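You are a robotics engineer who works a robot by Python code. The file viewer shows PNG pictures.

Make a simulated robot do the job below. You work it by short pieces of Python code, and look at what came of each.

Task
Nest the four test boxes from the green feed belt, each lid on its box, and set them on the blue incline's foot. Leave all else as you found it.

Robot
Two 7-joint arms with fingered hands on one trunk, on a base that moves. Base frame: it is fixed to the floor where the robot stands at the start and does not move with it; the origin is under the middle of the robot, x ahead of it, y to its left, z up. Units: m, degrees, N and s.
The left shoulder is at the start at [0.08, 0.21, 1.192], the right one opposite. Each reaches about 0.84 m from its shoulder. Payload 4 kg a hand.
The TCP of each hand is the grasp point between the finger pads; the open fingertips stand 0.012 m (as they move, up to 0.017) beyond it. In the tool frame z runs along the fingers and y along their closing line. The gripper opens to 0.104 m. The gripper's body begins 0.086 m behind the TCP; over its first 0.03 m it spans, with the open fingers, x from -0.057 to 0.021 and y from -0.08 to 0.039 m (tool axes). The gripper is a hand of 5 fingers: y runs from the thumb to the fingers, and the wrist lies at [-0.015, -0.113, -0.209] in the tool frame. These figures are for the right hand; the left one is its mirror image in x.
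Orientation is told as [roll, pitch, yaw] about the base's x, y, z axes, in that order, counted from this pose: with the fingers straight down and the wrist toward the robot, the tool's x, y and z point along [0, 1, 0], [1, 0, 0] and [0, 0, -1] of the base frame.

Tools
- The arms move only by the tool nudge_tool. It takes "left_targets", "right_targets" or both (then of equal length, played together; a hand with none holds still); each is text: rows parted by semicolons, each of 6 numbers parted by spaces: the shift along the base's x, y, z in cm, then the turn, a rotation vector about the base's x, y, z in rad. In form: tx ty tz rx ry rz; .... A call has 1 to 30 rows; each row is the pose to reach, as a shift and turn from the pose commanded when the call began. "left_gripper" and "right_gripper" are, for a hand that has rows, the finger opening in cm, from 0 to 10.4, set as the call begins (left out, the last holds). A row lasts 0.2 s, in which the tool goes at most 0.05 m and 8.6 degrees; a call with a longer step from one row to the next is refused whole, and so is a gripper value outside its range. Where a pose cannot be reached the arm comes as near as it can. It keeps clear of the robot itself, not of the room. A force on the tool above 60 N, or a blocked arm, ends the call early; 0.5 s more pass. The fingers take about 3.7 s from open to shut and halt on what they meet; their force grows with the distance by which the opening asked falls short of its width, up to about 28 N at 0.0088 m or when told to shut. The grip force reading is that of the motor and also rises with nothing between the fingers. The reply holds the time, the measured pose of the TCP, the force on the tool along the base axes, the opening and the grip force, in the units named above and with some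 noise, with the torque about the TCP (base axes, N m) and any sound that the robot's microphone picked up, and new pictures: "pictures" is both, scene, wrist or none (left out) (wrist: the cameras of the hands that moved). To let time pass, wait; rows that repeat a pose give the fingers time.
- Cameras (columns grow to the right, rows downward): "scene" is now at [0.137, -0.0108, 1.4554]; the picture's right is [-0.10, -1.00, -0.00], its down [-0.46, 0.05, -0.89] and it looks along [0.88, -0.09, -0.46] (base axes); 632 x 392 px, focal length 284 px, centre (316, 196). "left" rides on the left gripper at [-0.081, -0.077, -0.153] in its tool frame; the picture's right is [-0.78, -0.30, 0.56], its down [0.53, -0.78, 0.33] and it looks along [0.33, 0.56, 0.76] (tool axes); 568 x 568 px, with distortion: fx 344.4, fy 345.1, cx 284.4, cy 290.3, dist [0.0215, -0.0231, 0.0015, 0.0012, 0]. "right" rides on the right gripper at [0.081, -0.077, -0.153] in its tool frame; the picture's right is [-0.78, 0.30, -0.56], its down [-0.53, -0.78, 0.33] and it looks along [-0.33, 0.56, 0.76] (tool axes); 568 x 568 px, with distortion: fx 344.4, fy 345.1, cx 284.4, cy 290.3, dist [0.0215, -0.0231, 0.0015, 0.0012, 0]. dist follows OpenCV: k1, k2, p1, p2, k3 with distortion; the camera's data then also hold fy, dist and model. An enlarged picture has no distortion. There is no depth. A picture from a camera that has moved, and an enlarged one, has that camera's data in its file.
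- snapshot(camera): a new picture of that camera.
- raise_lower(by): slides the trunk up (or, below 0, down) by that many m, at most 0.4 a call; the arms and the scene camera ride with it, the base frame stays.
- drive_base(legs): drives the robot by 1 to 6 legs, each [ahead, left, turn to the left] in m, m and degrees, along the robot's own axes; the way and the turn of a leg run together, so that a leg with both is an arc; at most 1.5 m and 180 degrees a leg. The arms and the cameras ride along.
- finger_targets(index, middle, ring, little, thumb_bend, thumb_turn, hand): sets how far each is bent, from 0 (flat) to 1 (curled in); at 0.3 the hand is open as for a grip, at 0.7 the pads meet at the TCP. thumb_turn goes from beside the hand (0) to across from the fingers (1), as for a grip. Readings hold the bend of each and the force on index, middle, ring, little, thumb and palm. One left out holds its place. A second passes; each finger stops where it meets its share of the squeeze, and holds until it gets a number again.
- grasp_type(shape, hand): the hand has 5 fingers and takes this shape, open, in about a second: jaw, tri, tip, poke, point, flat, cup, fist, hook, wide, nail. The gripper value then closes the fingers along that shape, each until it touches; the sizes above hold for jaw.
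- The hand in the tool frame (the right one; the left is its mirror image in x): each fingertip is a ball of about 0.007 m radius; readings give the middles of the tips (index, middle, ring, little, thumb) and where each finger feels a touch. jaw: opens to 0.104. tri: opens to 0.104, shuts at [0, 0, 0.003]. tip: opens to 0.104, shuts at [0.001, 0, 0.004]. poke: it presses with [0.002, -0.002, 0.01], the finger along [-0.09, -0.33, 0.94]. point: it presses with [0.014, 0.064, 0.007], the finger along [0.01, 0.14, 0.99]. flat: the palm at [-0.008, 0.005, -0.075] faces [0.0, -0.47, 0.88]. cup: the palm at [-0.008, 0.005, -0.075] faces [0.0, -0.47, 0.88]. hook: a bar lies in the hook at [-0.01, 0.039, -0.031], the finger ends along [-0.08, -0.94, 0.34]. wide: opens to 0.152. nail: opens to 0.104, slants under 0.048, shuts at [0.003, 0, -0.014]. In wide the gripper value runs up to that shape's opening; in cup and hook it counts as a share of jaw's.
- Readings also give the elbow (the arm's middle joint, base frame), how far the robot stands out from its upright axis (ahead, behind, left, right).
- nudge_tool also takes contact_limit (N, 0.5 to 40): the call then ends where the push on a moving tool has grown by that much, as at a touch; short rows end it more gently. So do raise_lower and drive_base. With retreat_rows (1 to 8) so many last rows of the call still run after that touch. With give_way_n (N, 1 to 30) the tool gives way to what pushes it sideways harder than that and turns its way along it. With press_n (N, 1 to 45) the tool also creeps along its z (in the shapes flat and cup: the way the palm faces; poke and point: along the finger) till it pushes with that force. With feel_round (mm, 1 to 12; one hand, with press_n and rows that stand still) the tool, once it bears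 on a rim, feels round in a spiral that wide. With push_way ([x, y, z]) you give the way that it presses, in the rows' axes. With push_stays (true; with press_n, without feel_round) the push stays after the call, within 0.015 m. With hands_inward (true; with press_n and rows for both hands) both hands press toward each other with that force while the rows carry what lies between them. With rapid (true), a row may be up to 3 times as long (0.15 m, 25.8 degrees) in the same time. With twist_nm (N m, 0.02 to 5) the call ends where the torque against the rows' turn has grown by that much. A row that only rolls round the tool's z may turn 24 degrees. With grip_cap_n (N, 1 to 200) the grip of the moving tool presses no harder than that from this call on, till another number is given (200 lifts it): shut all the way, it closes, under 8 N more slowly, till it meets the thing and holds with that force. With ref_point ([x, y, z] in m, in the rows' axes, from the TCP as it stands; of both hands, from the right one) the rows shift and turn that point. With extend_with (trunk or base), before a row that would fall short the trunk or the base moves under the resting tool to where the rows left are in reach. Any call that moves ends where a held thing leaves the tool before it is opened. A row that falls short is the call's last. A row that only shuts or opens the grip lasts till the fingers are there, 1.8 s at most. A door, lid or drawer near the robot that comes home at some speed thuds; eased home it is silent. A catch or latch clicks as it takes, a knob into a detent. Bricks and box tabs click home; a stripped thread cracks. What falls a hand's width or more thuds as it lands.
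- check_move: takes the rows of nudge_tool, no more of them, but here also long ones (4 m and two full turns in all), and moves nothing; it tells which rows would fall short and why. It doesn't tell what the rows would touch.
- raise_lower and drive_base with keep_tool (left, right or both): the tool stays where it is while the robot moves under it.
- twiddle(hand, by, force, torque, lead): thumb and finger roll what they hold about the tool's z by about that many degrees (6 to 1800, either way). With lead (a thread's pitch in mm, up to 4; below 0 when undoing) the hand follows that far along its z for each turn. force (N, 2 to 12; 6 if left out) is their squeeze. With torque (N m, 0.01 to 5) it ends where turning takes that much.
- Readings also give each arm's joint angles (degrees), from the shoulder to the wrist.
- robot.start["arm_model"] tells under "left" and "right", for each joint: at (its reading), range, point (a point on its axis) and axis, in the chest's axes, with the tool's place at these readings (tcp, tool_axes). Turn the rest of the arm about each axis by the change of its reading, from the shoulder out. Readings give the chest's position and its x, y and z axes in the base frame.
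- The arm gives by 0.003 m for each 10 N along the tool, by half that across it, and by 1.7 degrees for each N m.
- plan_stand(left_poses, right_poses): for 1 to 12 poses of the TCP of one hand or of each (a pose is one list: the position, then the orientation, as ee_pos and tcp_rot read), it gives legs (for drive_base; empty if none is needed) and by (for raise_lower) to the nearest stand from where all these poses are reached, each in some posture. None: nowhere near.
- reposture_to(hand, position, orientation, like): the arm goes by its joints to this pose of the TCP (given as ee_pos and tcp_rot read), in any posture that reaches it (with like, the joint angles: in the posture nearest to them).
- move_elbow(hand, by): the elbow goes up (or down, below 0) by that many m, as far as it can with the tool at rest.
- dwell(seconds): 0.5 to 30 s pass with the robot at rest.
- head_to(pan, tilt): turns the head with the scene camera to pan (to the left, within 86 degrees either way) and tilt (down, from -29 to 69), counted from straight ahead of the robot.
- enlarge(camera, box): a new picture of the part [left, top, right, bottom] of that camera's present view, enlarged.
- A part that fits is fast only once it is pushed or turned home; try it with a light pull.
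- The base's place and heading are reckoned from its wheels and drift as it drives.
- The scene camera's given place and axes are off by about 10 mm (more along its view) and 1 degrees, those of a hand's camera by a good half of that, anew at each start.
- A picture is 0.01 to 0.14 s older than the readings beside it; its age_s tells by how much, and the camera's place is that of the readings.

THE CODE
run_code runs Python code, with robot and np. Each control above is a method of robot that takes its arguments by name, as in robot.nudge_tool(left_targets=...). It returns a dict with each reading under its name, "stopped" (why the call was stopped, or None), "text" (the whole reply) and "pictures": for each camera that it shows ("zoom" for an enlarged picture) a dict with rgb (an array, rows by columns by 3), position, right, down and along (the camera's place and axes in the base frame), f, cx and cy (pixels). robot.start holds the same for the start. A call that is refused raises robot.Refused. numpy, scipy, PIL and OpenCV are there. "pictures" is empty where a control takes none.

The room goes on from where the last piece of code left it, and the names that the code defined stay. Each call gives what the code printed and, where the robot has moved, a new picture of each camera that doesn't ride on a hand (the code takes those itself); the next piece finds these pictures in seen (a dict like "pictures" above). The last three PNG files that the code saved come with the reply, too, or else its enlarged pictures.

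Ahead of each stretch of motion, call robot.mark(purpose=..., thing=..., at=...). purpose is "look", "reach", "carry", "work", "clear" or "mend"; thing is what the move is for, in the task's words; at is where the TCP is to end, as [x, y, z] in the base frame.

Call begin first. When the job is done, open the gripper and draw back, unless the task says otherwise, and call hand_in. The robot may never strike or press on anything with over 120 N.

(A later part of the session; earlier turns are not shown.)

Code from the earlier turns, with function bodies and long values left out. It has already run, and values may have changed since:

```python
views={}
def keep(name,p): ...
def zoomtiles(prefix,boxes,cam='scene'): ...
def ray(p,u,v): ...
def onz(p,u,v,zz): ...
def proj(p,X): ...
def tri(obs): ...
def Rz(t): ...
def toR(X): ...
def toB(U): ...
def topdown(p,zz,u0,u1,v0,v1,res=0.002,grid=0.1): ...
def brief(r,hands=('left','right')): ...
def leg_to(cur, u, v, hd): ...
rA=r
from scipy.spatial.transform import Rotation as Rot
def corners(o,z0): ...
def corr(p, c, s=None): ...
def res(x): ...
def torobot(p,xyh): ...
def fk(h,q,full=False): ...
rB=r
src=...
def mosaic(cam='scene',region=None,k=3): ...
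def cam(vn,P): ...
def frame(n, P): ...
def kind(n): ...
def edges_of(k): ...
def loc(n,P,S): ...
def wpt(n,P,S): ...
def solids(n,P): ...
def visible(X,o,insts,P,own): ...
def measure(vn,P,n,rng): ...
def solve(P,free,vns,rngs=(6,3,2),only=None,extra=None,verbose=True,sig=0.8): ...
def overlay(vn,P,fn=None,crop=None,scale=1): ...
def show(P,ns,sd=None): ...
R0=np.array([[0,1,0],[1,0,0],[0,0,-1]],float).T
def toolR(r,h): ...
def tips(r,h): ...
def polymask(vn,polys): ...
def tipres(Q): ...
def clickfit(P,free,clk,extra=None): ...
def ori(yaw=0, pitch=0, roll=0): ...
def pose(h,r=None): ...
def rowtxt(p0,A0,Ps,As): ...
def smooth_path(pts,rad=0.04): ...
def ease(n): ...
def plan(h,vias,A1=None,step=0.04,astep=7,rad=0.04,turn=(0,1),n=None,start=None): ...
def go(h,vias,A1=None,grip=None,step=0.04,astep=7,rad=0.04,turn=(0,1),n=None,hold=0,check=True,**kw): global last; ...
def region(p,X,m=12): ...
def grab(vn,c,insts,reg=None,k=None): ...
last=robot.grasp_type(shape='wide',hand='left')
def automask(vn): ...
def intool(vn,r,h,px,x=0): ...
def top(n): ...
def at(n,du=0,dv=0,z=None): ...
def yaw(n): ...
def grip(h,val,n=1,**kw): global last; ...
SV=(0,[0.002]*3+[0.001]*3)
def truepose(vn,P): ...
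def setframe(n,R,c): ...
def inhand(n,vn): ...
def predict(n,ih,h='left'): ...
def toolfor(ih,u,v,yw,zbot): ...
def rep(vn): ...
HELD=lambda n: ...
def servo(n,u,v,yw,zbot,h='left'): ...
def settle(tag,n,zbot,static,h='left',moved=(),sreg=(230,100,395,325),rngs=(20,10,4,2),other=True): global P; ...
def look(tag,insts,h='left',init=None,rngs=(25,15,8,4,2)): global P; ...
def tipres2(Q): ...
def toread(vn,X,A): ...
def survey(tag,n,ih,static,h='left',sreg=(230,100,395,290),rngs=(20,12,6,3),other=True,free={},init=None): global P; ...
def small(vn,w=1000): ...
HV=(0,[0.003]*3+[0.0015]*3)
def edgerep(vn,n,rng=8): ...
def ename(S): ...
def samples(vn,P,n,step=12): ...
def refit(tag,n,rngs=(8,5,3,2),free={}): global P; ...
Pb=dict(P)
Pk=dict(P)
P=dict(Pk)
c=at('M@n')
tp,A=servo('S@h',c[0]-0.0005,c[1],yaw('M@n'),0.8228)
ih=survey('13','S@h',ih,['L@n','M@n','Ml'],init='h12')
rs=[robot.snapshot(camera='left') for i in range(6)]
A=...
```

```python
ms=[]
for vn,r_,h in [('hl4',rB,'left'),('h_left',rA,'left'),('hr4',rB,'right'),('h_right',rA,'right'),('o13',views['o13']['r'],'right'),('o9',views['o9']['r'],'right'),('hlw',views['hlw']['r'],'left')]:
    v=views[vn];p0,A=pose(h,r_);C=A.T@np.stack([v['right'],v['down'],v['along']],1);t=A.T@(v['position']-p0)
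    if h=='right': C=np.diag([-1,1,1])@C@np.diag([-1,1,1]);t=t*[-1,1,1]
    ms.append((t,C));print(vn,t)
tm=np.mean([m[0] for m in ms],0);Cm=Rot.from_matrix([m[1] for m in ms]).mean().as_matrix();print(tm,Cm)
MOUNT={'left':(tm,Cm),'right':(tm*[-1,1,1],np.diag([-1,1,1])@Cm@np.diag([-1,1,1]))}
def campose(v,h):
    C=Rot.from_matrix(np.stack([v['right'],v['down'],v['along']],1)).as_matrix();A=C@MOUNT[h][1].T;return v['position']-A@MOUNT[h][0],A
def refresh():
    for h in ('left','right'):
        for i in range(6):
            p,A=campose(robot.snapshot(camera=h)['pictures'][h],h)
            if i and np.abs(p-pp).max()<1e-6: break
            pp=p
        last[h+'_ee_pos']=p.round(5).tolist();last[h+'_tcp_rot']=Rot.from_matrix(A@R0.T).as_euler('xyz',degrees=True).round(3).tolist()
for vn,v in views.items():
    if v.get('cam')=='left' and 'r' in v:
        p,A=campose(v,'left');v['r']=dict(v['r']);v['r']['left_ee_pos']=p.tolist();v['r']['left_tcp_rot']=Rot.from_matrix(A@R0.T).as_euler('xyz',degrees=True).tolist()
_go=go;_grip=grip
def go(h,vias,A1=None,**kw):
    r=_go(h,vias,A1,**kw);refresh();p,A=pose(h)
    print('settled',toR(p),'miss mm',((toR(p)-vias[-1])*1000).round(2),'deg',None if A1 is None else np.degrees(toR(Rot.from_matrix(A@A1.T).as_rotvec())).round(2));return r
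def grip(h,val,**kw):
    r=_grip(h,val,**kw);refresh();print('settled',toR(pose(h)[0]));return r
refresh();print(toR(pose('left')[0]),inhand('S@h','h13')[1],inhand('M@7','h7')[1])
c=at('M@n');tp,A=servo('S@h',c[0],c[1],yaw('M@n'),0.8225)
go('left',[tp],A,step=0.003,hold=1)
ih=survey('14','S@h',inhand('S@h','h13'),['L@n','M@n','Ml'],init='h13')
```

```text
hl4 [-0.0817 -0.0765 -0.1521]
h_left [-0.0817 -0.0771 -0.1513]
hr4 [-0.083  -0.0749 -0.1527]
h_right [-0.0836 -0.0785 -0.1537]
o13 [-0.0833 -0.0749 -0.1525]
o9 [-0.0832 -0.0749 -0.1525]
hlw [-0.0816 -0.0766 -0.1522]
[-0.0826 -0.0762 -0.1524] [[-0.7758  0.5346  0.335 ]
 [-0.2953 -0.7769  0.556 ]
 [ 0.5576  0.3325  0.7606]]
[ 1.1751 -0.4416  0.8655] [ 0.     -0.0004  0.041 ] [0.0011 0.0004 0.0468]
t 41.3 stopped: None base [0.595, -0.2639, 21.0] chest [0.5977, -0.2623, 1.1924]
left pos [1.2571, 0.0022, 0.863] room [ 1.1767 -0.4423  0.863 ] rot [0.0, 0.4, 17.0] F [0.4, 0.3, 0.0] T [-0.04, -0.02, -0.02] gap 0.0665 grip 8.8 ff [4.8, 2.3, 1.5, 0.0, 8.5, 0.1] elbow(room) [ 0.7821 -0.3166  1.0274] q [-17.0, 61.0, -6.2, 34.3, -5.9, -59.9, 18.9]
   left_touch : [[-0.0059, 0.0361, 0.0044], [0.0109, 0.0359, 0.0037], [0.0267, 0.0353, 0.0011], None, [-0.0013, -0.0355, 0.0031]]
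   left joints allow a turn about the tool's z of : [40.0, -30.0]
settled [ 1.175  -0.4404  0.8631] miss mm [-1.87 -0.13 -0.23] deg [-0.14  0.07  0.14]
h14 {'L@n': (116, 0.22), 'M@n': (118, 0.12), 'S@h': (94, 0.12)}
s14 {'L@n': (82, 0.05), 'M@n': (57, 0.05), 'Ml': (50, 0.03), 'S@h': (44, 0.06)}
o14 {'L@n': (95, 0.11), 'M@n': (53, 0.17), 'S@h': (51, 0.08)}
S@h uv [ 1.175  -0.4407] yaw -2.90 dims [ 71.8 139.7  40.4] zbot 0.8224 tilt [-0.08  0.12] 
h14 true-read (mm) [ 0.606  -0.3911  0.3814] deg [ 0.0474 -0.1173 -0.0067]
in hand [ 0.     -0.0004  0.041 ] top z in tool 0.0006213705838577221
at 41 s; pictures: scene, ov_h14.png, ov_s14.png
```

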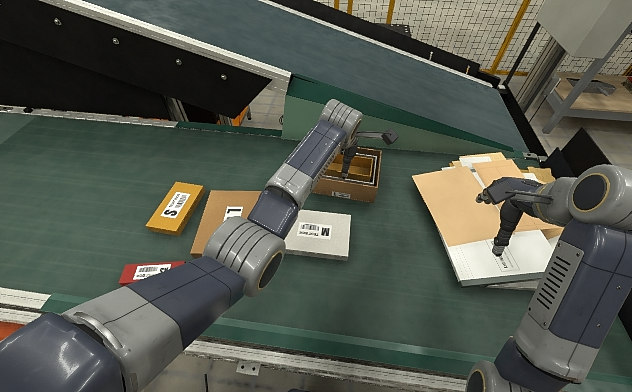

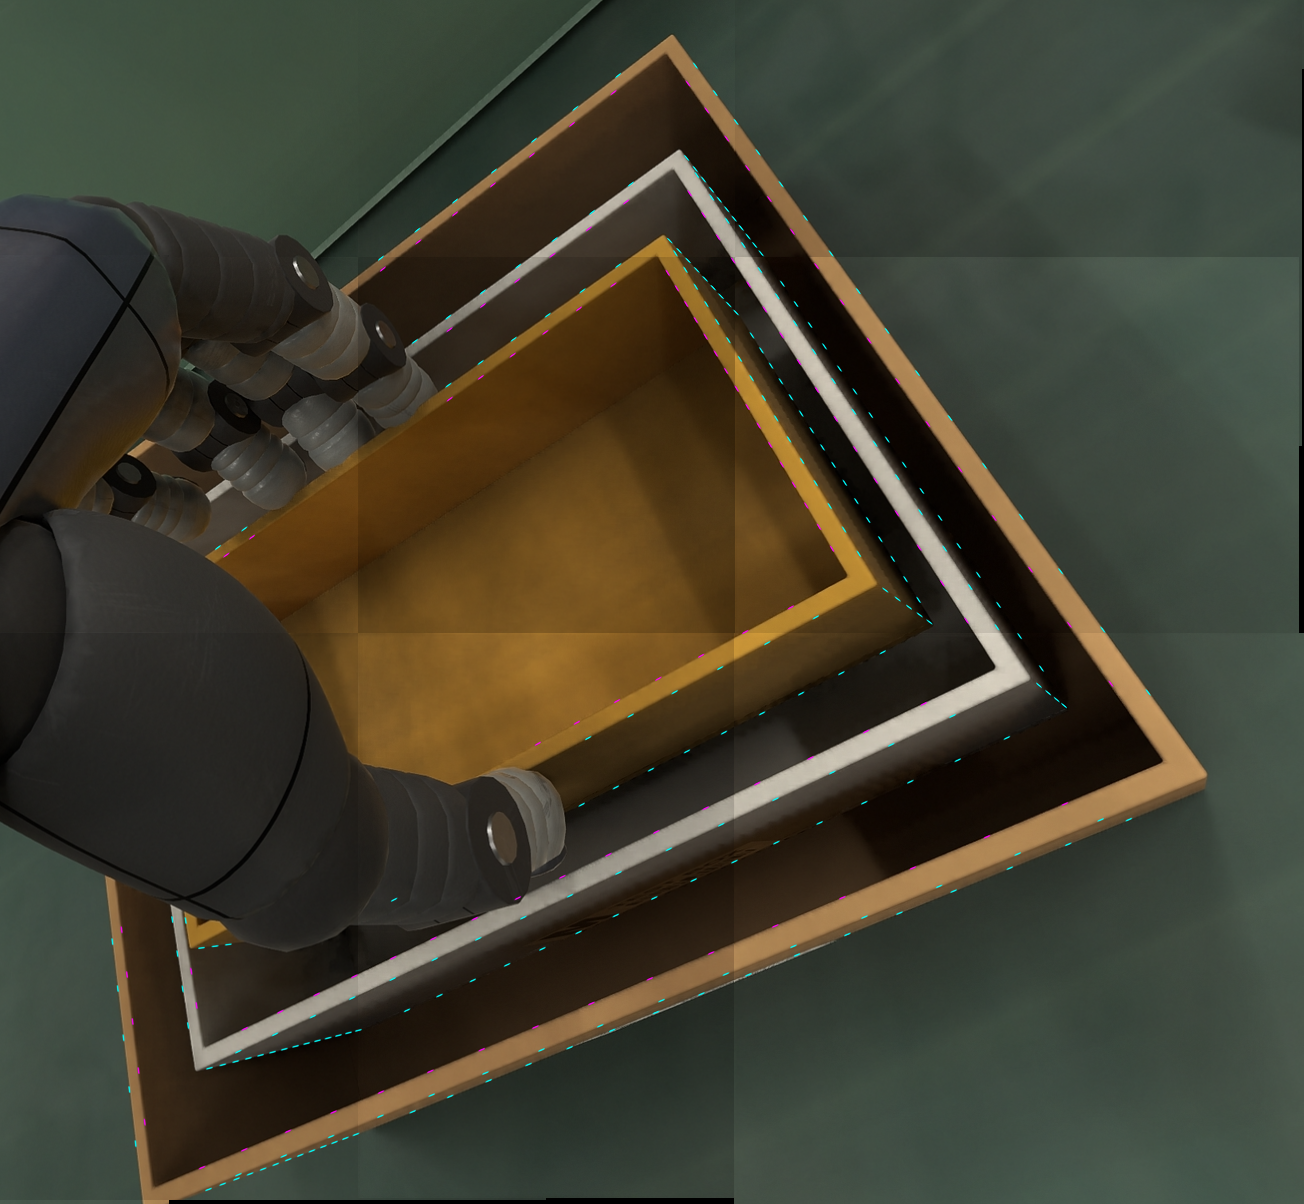

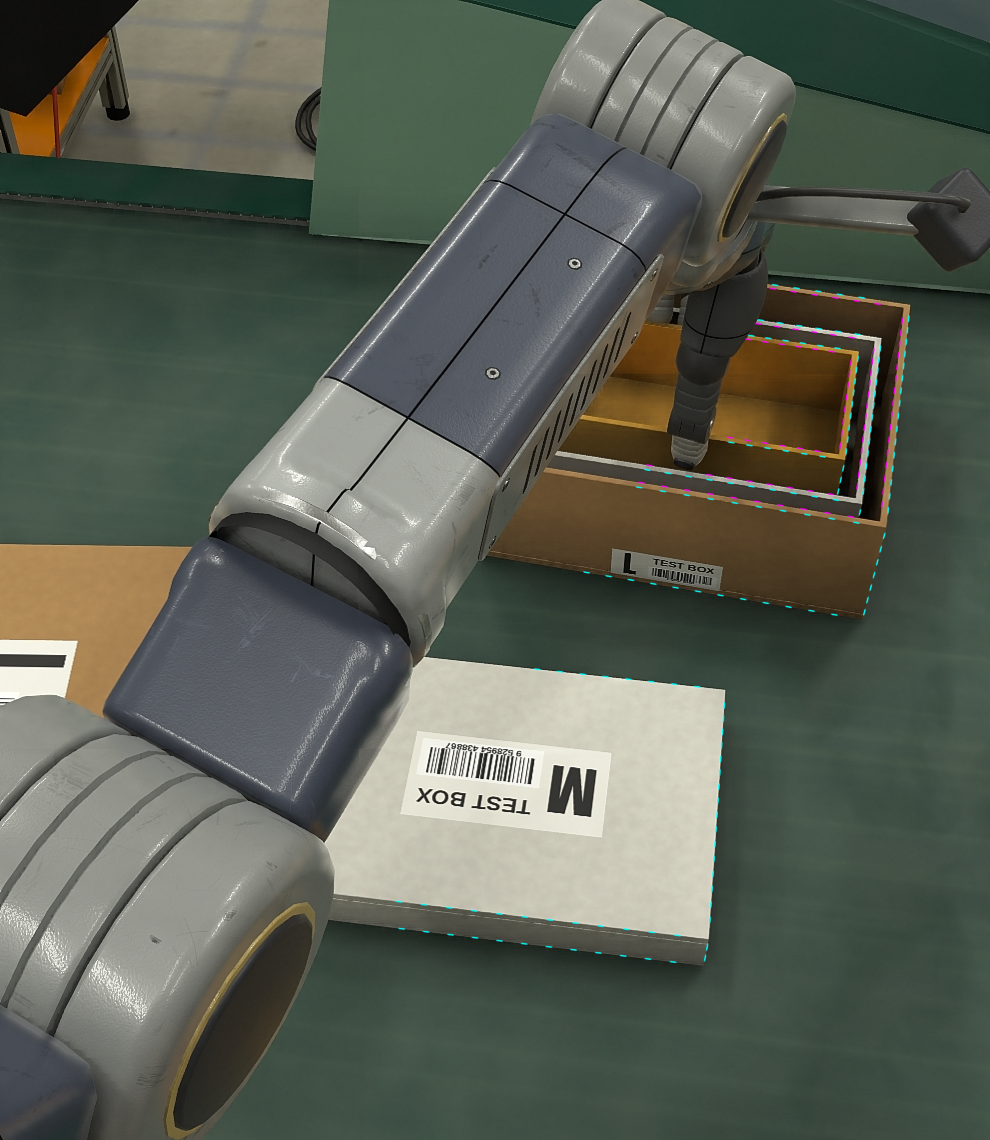

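```python
tm=np.array([-0.081,-0.0767,-0.1526]);MOUNT['left']=(tm,MOUNT['left'][1]);MOUNT['right']=(tm*[-1,1,1],MOUNT['right'][1])
Cs=[m[1] for m in ms]+[np.array([[-0.7768,0.5339,0.3339],[-0.2949,-0.7765,0.5568],[0.5564,0.3341,0.7606]])]*9
Cm=Rot.from_matrix(Cs).mean().as_matrix();MOUNT={'left':(tm,Cm),'right':(tm*[-1,1,1],np.diag([-1,1,1])@Cm@np.diag([-1,1,1]))}
robot.mark(purpose='clear',thing='test box S',at=list(last['left_ee_pos']))
grip('left',7.5,n=2)
def settle(tag,n,zbot,static,moved=(),init=None,sreg=(230,100,395,290),rngs=(20,12,6,3)):
    global P
    P['e_'+n]=np.array([zbot-P['z0'][0],0,0]);vs=[c+tag for c in 'hso']
    grab('s'+tag,'scene',static+[n],sreg);grab('h'+tag,'left',static+[n]);grab('o'+tag,'right',static+[n],(0,0,190,190))
    fr={'v_s'+tag:SV,'v_h'+tag:HV,'v_o'+tag:HV,'p_'+n:(None,[0.004,0.004,0.03]),'e_'+n:(None,[0.002,0.01,0.01])}
    P,sd=solve(P,{k:v for k,v in fr.items() if k in('v_h'+tag,'p_'+n,'e_'+n)},vs[:1],rngs=rngs,verbose=False)
    for m in moved: fr['p_'+m]=(None,[0.0005,0.0005,0.003])
    P,sd=solve(P,fr,vs,rngs=(4,3,2));show(P,[n]+list(moved));rep('h'+tag);small('h'+tag)
    for vn in vs: edgerep(vn,n,6)
P['p_S@n']=P['p_S@h'].copy()
settle('15','S@n',0.809,['L@n','M@n','Ml'],moved=['M@n','L@n'])
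```

```text
t 43.5 stopped: None base [0.595, -0.2639, 21.0] chest [0.5972, -0.2625, 1.1924]
left pos [1.2577, 0.002, 0.8636] room [ 1.1772 -0.4427  0.8636] rot [0.0, 0.3, 16.9] F [-0.3, 0.7, 1.7] T [-0.01, -0.01, 0.01] gap 0.0756 grip 0.1 ff [0.4, 1.2, 0.1, 0.0, 1.1, 0.1] elbow(room) [ 0.7878 -0.3149  1.0298] q [-17.0, 61.2, -6.2, 33.9, -5.9, -59.6, 18.9]
   left_mean force : [0.12, 0.06, 0.32]
   left_touch : [[-0.0054, 0.0501, 0.0071], [0.0097, 0.0496, 0.0074], None, None, [-0.0042, -0.0523, 0.0089]]
   right_mean force : [0.24, -0.11, -0.02]
   left joints allow a turn about the tool's z of : [40.0, -30.0]
[[-0.006, 0.0439, 0.0039], [0.0104, 0.0436, 0.0041], [0.0271, 0.0455, -0.0001], [0.0427, 0.044, -0.0133], [-0.0009, -0.0455, 0.0033]]
settled [ 1.1768 -0.4414  0.8626]
h15 {'L@n': (116, 0.15), 'M@n': (117, 0.15), 'S@n': (105, 0.11)}
s15 {'L@n': (82, 0.05), 'M@n': (55, 0.05), 'Ml': (51, 0.04), 'S@n': (42, 0.08)}
o15 {'L@n': (95, 0.09), 'M@n': (54, 0.14), 'S@n': (50, 0.21)}
S@n uv [ 1.1741 -0.4417] yaw -3.58 dims [ 71.8 139.7  40.4] zbot 0.8088 tilt [-0.06 -0.  ] 
M@n uv [ 1.1747 -0.4406] yaw -3.19 dims [107.6 159.7  51.3] zbot 0.8050 tilt [-0.07 -0.09] 
L@n uv [ 1.1761 -0.4413] yaw -3.14 dims [143.8 179.7  62.3] zbot 0.8009 tilt [0. 0.] 
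h15 true-read (mm) [-0.1366 -0.9188  0.6391] deg [-0.0028 -0.1445 -0.0562]
h15 S@n Ft(15)-0.0 Fti(15)0.0 Rt(16)-0.1 Rb(11)0.2 FRv(8)-0.0 Rti(16)0.1 Nt(7)-0.3 Nb(9)-0.1 NRv(3)0.5 Nti(7)0.4
s15 S@n Ft(6)-0.1 Fti(6)0.0 Rt(9)-0.0 Rti(8)-0.0 Nt(7)-0.1 NRv(1)-0.0 Nti(5)0.1
o15 S@n Ft(5)-0.0 Fti(5)0.0 Rt(15)-0.2 Rti(13)0.2 Nt(7)-0.1 Nti(5)0.3
at 44 s; pictures: scene, ov_h15.png
```

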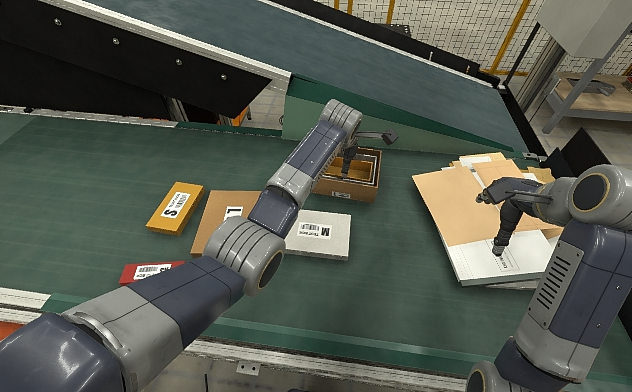

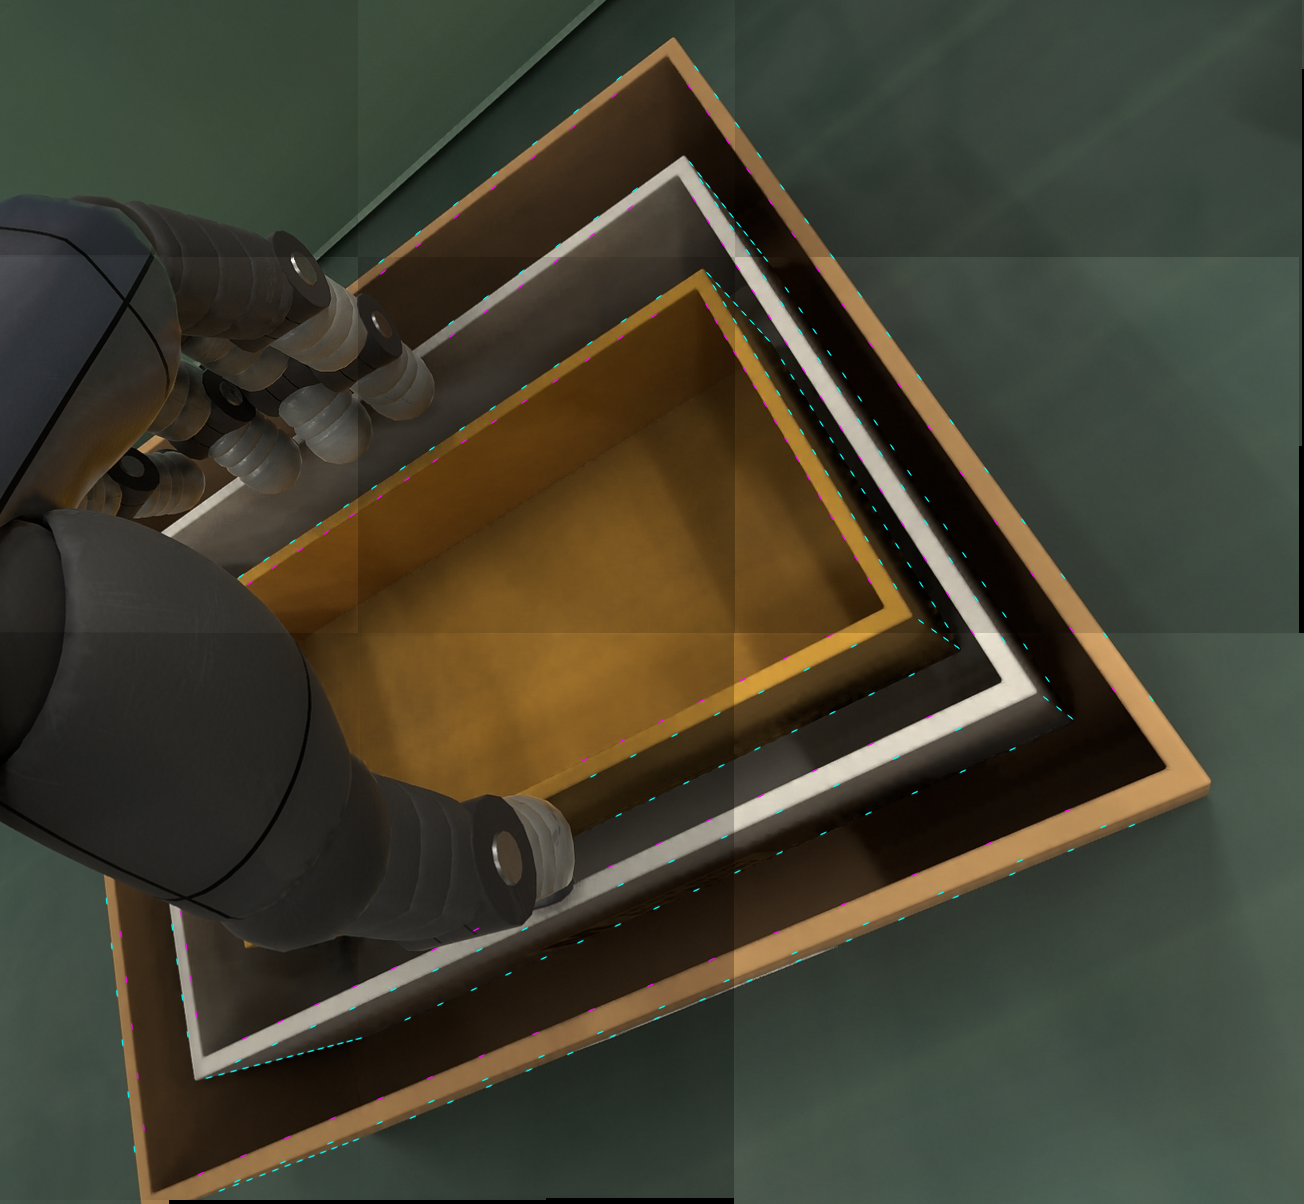

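```python
def _go(h,vias,A1=None,grip=None,step=0.04,astep=7,rad=0.04,turn=(0,1),n=None,hold=0,lead=0,check=True,**kw):
    global last
    txt,Ps,As=plan(h,vias,A1,step,astep,rad,turn,n)
    txt='0 0 0 0 0 0; '*lead+txt+('; '+txt.split('; ')[-1])*hold
    if check:
        c=robot.check_move(**{h+'_targets':txt})['text']
        if 'every row' not in c: print('NOT MOVED:',c);raise RuntimeError('out of reach')
    a={h+'_targets':txt}
    if grip is not None: a[h+'_gripper']=grip
    last=robot.nudge_tool(**a,**kw);brief(last,[h]);return last
g=at('XS',0,-0.003,top('XS')+0.024)
p0=toR(pose('left')[0])
robot.mark(purpose='reach',thing='test box XS',at=toB(at('XS')).tolist())
go('left',[p0+[0,0,0.05],[g[0]+0.02,g[1]-0.02,0.90],g],ori(yaw('XS')),grip=5.8,rad=0.03,turn=(0.1,0.9),hold=1,lead=1)
look('16',['XS','Ml','Ll','Sl','L@n']);print(last['left_fingertips'])
grab('s16','scene',['L@n','M@n','S@n','Ml'],(230,100,395,290));grab('o16','right',['L@n','M@n','S@n'],(0,0,190,190))
P,sd=solve(P,{'v_s16':SV,'v_o16':HV,**{'p_'+m:(None,[0.001,0.001,0.005]) for m in ('M@n','S@n')}},['s16','o16'],rngs=(5,3,2));show(P,['L@n','M@n','S@n'])
```

```text
t 49.4 stopped: None base [0.595, -0.2639, 21.0] chest [0.5952, -0.262, 1.1908]
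left pos [0.782, 0.2218, 0.8553] room [ 0.8099 -0.0689  0.8553] rot [0.1, 0.1, 33.9] F [-0.6, -0.8, 0.3] T [0.02, -0.04, -0.01] gap 0.0579 grip 0.1 ff [0.0, 0.0, 0.0, 0.0, 0.0, 0.1] elbow(room) [ 0.5259 -0.2602  0.8939] q [26.0, 0.0, 20.9, 121.5, 19.8, -89.5, -28.7]
   left joints allow a turn about the tool's z of : [50.0, -90.0]
settled [ 0.8086 -0.0677  0.8563] miss mm [-1.73  1.38 -0.49] deg [ 0.1   0.22 -0.24]
h16 {'XS': (73, 0.16), 'Ll': (64, 0.07), 'Sl': (82, 0.05)}
h16 true-read (mm) [ 0.7904 -0.7719 -1.3503] deg [-0.0495 -0.1083  0.0022]
[[-0.0062, 0.0368, 0.0038], [0.0105, 0.0361, 0.0036], [0.027, 0.037, 0.0001], [0.0417, 0.0382, -0.0111], [0.0, -0.0371, 0.0032]]
s16 {'L@n': (158, 0.06), 'M@n': (117, 0.04), 'S@n': (100, 0.07), 'Ml': (84, 0.05)}
o16 {'L@n': (74, 0.29), 'M@n': (18, 0.24), 'S@n': (10, 0.19)}
L@n uv [ 1.1761 -0.4413] yaw -3.14 dims [143.8 179.7  62.3] zbot 0.8009 tilt [0. 0.] 
M@n uv [ 1.1746 -0.4407] yaw -3.23 dims [107.6 159.7  51.3] zbot 0.8050 tilt [-0.07 -0.09] 
S@n uv [ 1.1741 -0.4417] yaw -3.62 dims [ 71.8 139.7  40.4] zbot 0.8088 tilt [-0.06 -0.  ]
at 49 s; pictures: scene, ov_h16.png
```

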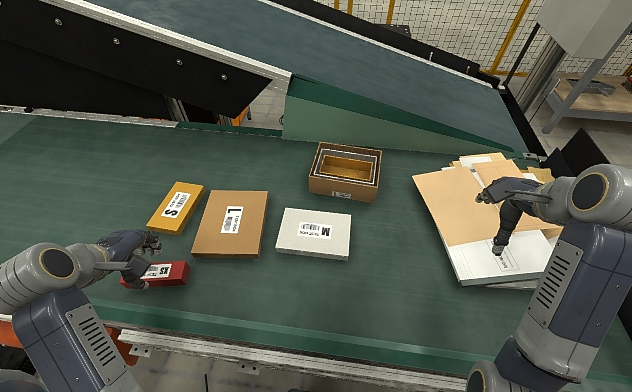

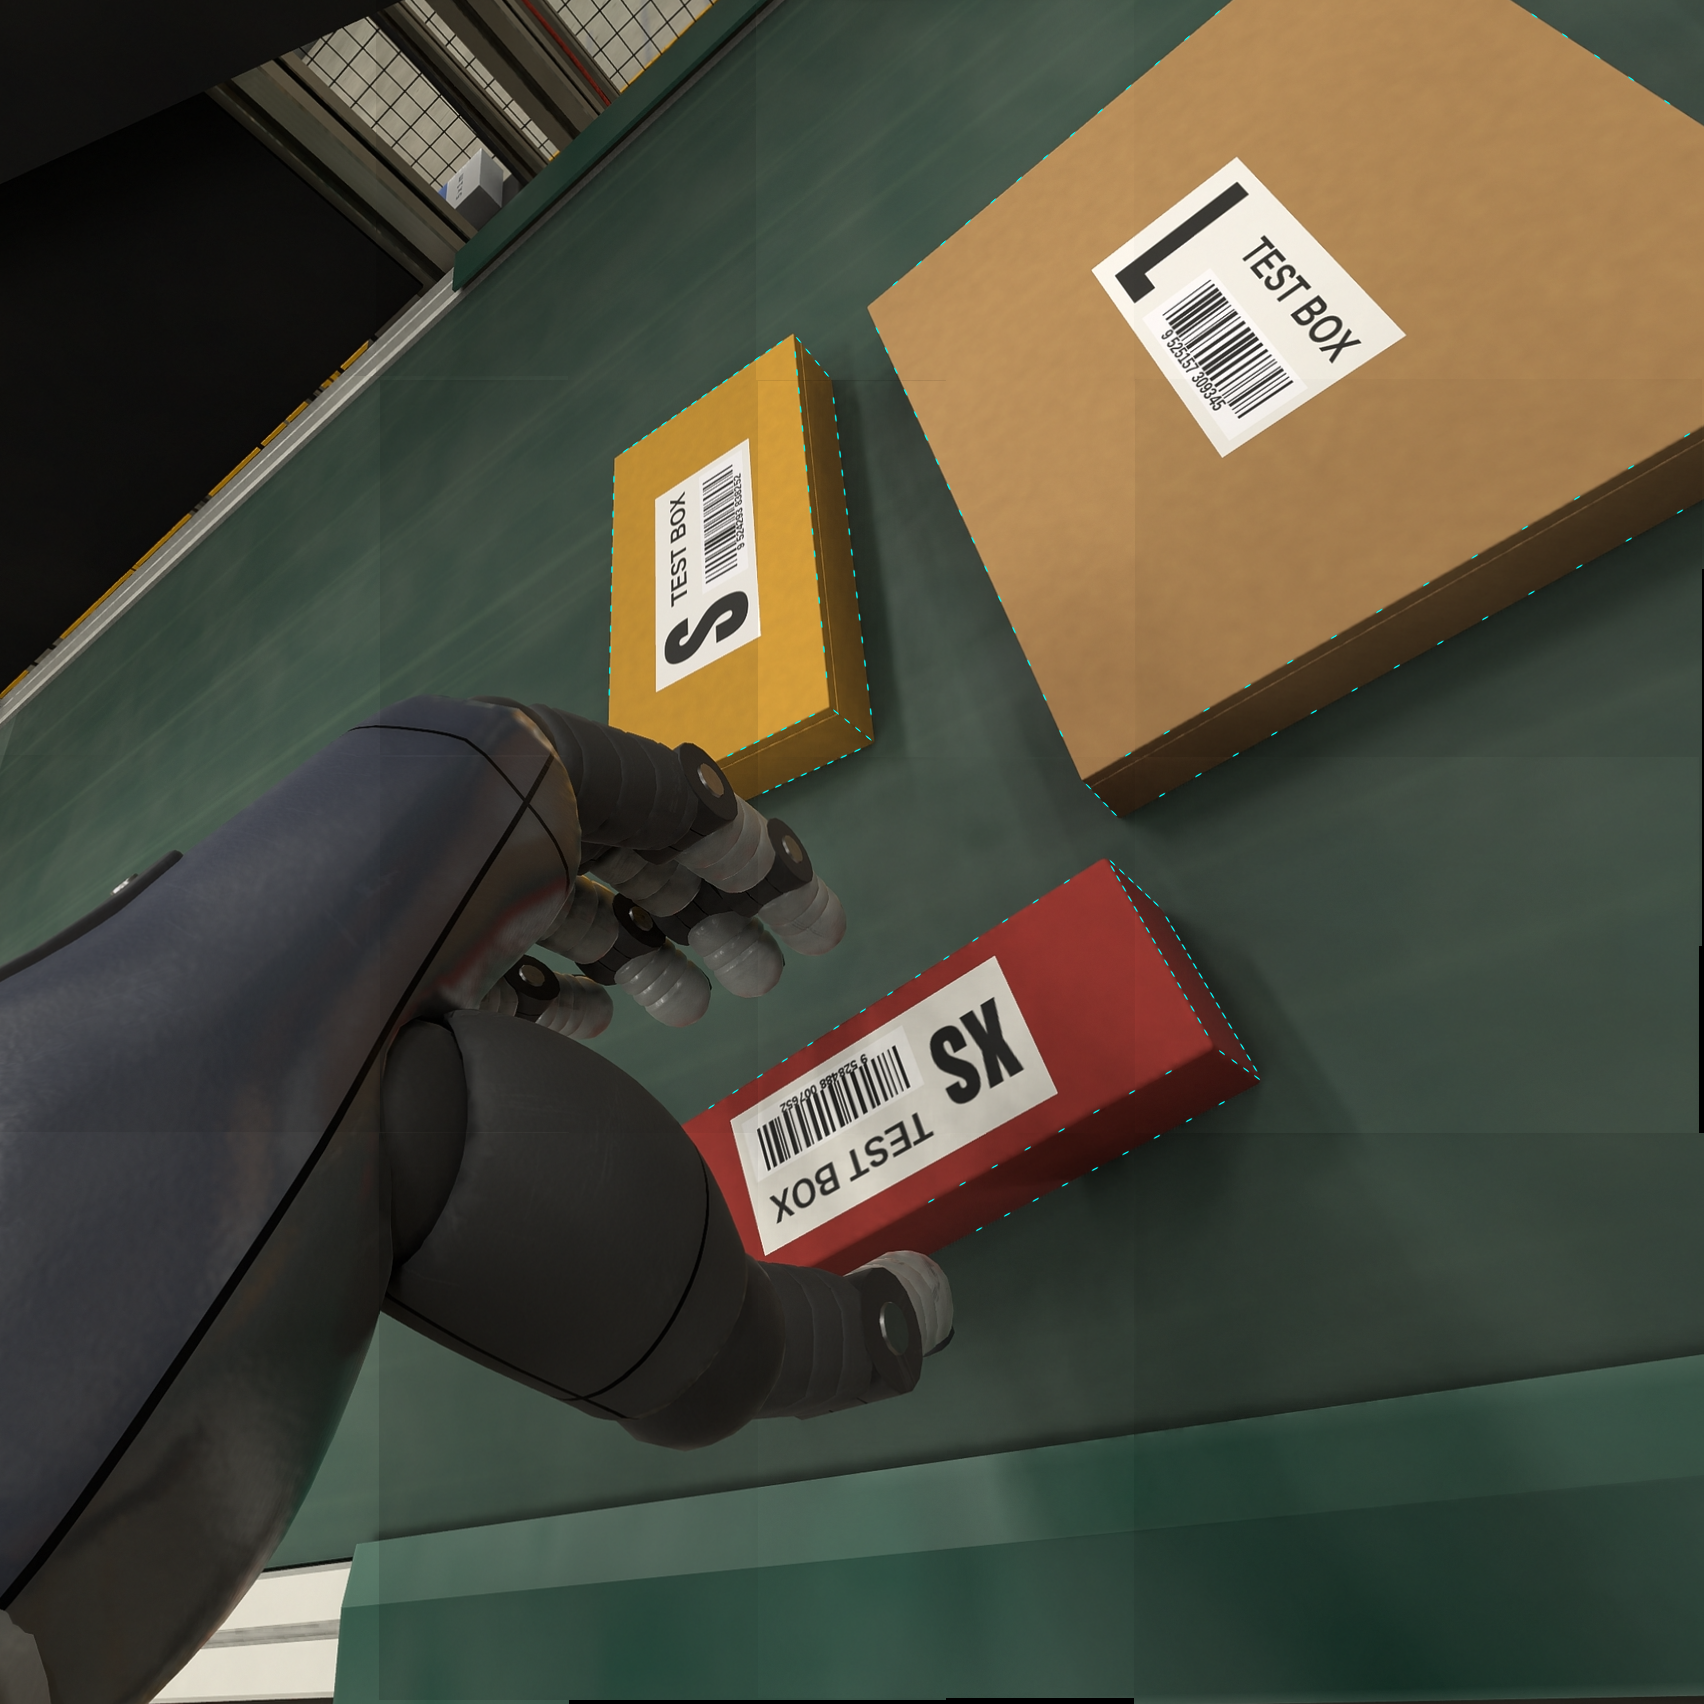

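```python
def survey(tag,n,ih,static,h='left',sreg=(230,100,395,290),rngs=(20,12,6,3),other=True,free={},init=None):
    global P
    vs=['h'+tag,'s'+tag]
    grab('h'+tag,h,static+[n]);grab('s'+tag,'scene',static+[n],sreg)
    P['v_h'+tag]=np.zeros(6)
    p0,A=truepose('h'+tag,P);setframe(n,A@ih[0],A@ih[1]+p0)
    P,sd=solve(P,{'v_h'+tag:HV},vs[:1],rngs=rngs,only=static,verbose=False)
    p0,A=truepose('h'+tag,P);setframe(n,A@ih[0],A@ih[1]+p0)
    fr={'v_h'+tag:HV,'v_s'+tag:SV,**HELD(n),**free}
    P,sd=solve(P,{'v_s'+tag:SV},['s'+tag],rngs=(5,3),only=static,verbose=False)
    if other:
        grab('o'+tag,'right',static+[n],(0,0,190,190));vs.append('o'+tag);fr['v_o'+tag]=HV
        P,sd=solve(P,{'v_o'+tag:HV},['o'+tag],rngs=(14,8,4),only=static,verbose=False)
    P,sd=solve(P,HELD(n),vs[:1],rngs=rngs,only=[n],verbose=False)
    P,sd=solve(P,fr,vs,rngs=(6,4,3,2))
    show(P,[n]+[k[2:] for k in free if k[0]=='p']);rep('h'+tag);ih=inhand(n,'h'+tag);print('in hand',ih[1],'top z in tool %.4f'%(ih[1][2]-P['d_'+kind(n)][2]),P.get('d_'+n));small('h'+tag);small('s'+tag)
    for vn in vs: edgerep(vn,n,6)
    return ih
g,A=toread('h16',at('XS',0,-0.004,top('XS')-0.001),ori(yaw('XS')))
go('left',[g],A,grip=5.0,step=0.01)
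grip('left',3.2,n=3,grip_cap_n=10)
def gripfit(tag,n,static):
    global P
    nh=n+'@h';grab('h'+tag,'left',static+[nh]);P['p_'+nh]=P['p_'+n].copy();P['e_'+nh]=np.zeros(3)
    P,sd=solve(P,{'v_h'+tag:HV},['h'+tag],rngs=(20,12,6,3),only=static,verbose=False)
    P,sd=solve(P,{'v_h'+tag:HV,'p_'+nh:(None,[0.002,0.002,0.03]),'e_'+nh:(None,[0.0001,0.003,0.003])},['h'+tag],rngs=(20,12,6,3,2));show(P,[nh]);rep('h'+tag)
    ih=inhand(nh,'h'+tag);print('in hand',ih[1],'top z in tool %.4f'%(ih[1][2]-P['d_'+n][2]));edgerep('h'+tag,nh,6);return ih
ih=gripfit('17','XS',['Ll','Sl'])
assert last['left_finger_force']>7
c=at('S@n');tp,A=toolfor(ih,c[0],c[1],yaw('S@n'),top('L')+0.003)
p0=toR(pose('left')[0])
robot.mark(purpose='carry',thing='test box XS into test box S',at=toB([tp[0],tp[1],0.86]).tolist())
go('left',[[p0[0],p0[1],0.885],[tp[0]-0.12,tp[1]+0.12,tp[2]+0.022],[tp[0],tp[1],tp[2]+0.02],tp],A,step=0.04,rad=0.035,turn=(0.15,0.9),hold=2)
ih=survey('18','XS@h',ih,['L@n','M@n','S@n','Ml']);show(P,['S@n'])
```

```text
t 50.5 stopped: None base [0.595, -0.2639, 21.0] chest [0.5952, -0.2621, 1.1908]
left pos [0.7825, 0.2195, 0.8343] room [ 0.8096 -0.0713  0.8343] rot [0.1, 0.1, 33.8] F [-0.1, 0.3, 0.1] T [0.0, -0.01, 0.02] gap 0.0497 grip 0.1 ff [0.0, 0.0, 0.0, 0.0, 0.0, 0.0] elbow(room) [ 0.5121 -0.2665  0.8962] q [25.3, -3.3, 20.2, 119.2, 20.1, -83.9, -28.8]
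   left joints allow a turn about the tool's z of : [50.0, -100.0]
settled [ 0.8109 -0.0706  0.8333] miss mm [ 1.15 -1.36  0.08] deg [ 0.02  0.14 -0.32]
t 52.0 stopped: None base [0.595, -0.2639, 21.0] chest [0.5952, -0.262, 1.1908]
left pos [0.7824, 0.2198, 0.8344] room [ 0.8096 -0.0709  0.8344] rot [0.1, 0.1, 33.8] F [-0.1, -0.3, 0.4] T [0.0, -0.01, -0.03] gap 0.0363 grip 10.1 ff [5.0, 3.0, 1.5, 0.0, 9.3, 0.0] elbow(room) [ 0.5121 -0.2665  0.8962] q [25.4, -3.3, 20.2, 119.3, 20.1, -83.9, -28.9]
   left_mean force : [-0.01, 0.14, -0.07]
   left_touch : [[-0.0051, 0.021, 0.004], [0.0108, 0.0204, 0.0047], [0.027, 0.0195, 0.0014], None, [0.0002, -0.021, 0.0025]]
   right_mean force : [-0.09, 0.18, -0.06]
   left joints allow a turn about the tool's z of : [50.0, -100.0]
[[-0.0062, 0.0267, 0.0045], [0.0115, 0.0255, 0.0044], [0.0274, 0.0251, -0.0002], [0.0427, 0.0225, -0.0128], [-0.0006, -0.0274, 0.0029]]
settled [ 0.8108 -0.0703  0.8333]
h17 {'Ll': (57, 0.09), 'Sl': (82, 0.07), 'XS@h': (62, 0.19)}
XS@h uv [ 0.8075 -0.0668] yaw 15.00 dims [ 41.6 125.4  32. ] zbot 0.8008 tilt [0.04 0.02] 
h17 true-read (mm) [-0.5865 -0.7794  0.1608] deg [-0.0323 -0.0446  0.0519]
in hand [ 0.0048 -0.0017  0.0327] top z in tool 0.0007
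h17 XS@h Ft(5)-0.3 Rt(16)-0.0 Rb(16)0.2 FRv(7)-0.8 Nt(6)-0.1 Nb(8)-0.4 NRv(4)0.9
t 57.2 stopped: None base [0.595, -0.2639, 21.0] chest [0.5977, -0.2618, 1.1906]
left pos [1.2572, -0.0038, 0.8987] room [ 1.1747 -0.4479  0.8987] rot [-0.2, 0.0, 15.2] F [0.7, -0.4, -0.9] T [-0.04, 0.01, 0.02] gap 0.0358 grip 10.0 ff [4.8, 2.7, 1.8, 0.1, 9.2, 0.0] elbow(room) [ 0.7863 -0.3167  1.0353] q [-16.9, 62.5, -6.4, 38.1, -4.2, -64.7, 16.7]
   left_mean force : [0.24, -0.22, -0.83]
   left_touch : [[-0.006, 0.0213, 0.0043], [0.0113, 0.0202, 0.004], [0.0277, 0.0205, 0.0015], None, [0.0006, -0.0209, 0.0032]]
   right_mean force : [-0.02, -0.1, 0.19]
   left joints allow a turn about the tool's z of : [50.0, -40.0]
settled [ 1.1753 -0.4466  0.8985] miss mm [ 0.01 -0.04 -0.34] deg [-0.1  -0.    0.13]
h18 {'L@n': (124, 0.19), 'M@n': (112, 0.18), 'S@n': (99, 0.14), 'XS@h': (61, 0.36)}
s18 {'L@n': (86, 0.08), 'M@n': (50, 0.06), 'S@n': (33, 0.08), 'Ml': (52, 0.04), 'XS@h': (31, 0.13)}
o18 {'L@n': (95, 0.06), 'M@n': (52, 0.1), 'S@n': (38, 0.17), 'XS@h': (27, 0.45)}
XS@h uv [ 1.1723 -0.4425] yaw -4.18 dims [ 41.6 125.4  32. ] zbot 0.8659 tilt [0.29 0.78] 
h18 true-read (mm) [-1.1535 -1.1561 -0.6162] deg [-0.064  -0.068   0.0733]
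in hand [ 0.0052 -0.0024  0.0321] top z in tool 0.0001 None
h18 XS@h Ft(5)-0.7 Rt(16)-0.0 Rb(16)0.5 FRv(7)-0.5 Nt(6)0.0 Nb(7)-1.4 NRv(5)2.0
s18 XS@h Ft(5)-0.1 Rt(5)-0.2 Nt(6)-0.3 Nb(11)-0.2 NRv(4)-0.0
o18 XS@h Rt(1)1.3 Rb(9)-0.8 FRv(6)-0.8 Nb(5)-1.7 NRv(5)0.7
S@n uv [ 1.1741 -0.4417] yaw -3.62 dims [ 71.8 139.7  40.4] zbot 0.8088 tilt [-0.06 -0.  ]
at 57 s; pictures: scene, ov_h18.png, ov_s18.png
```

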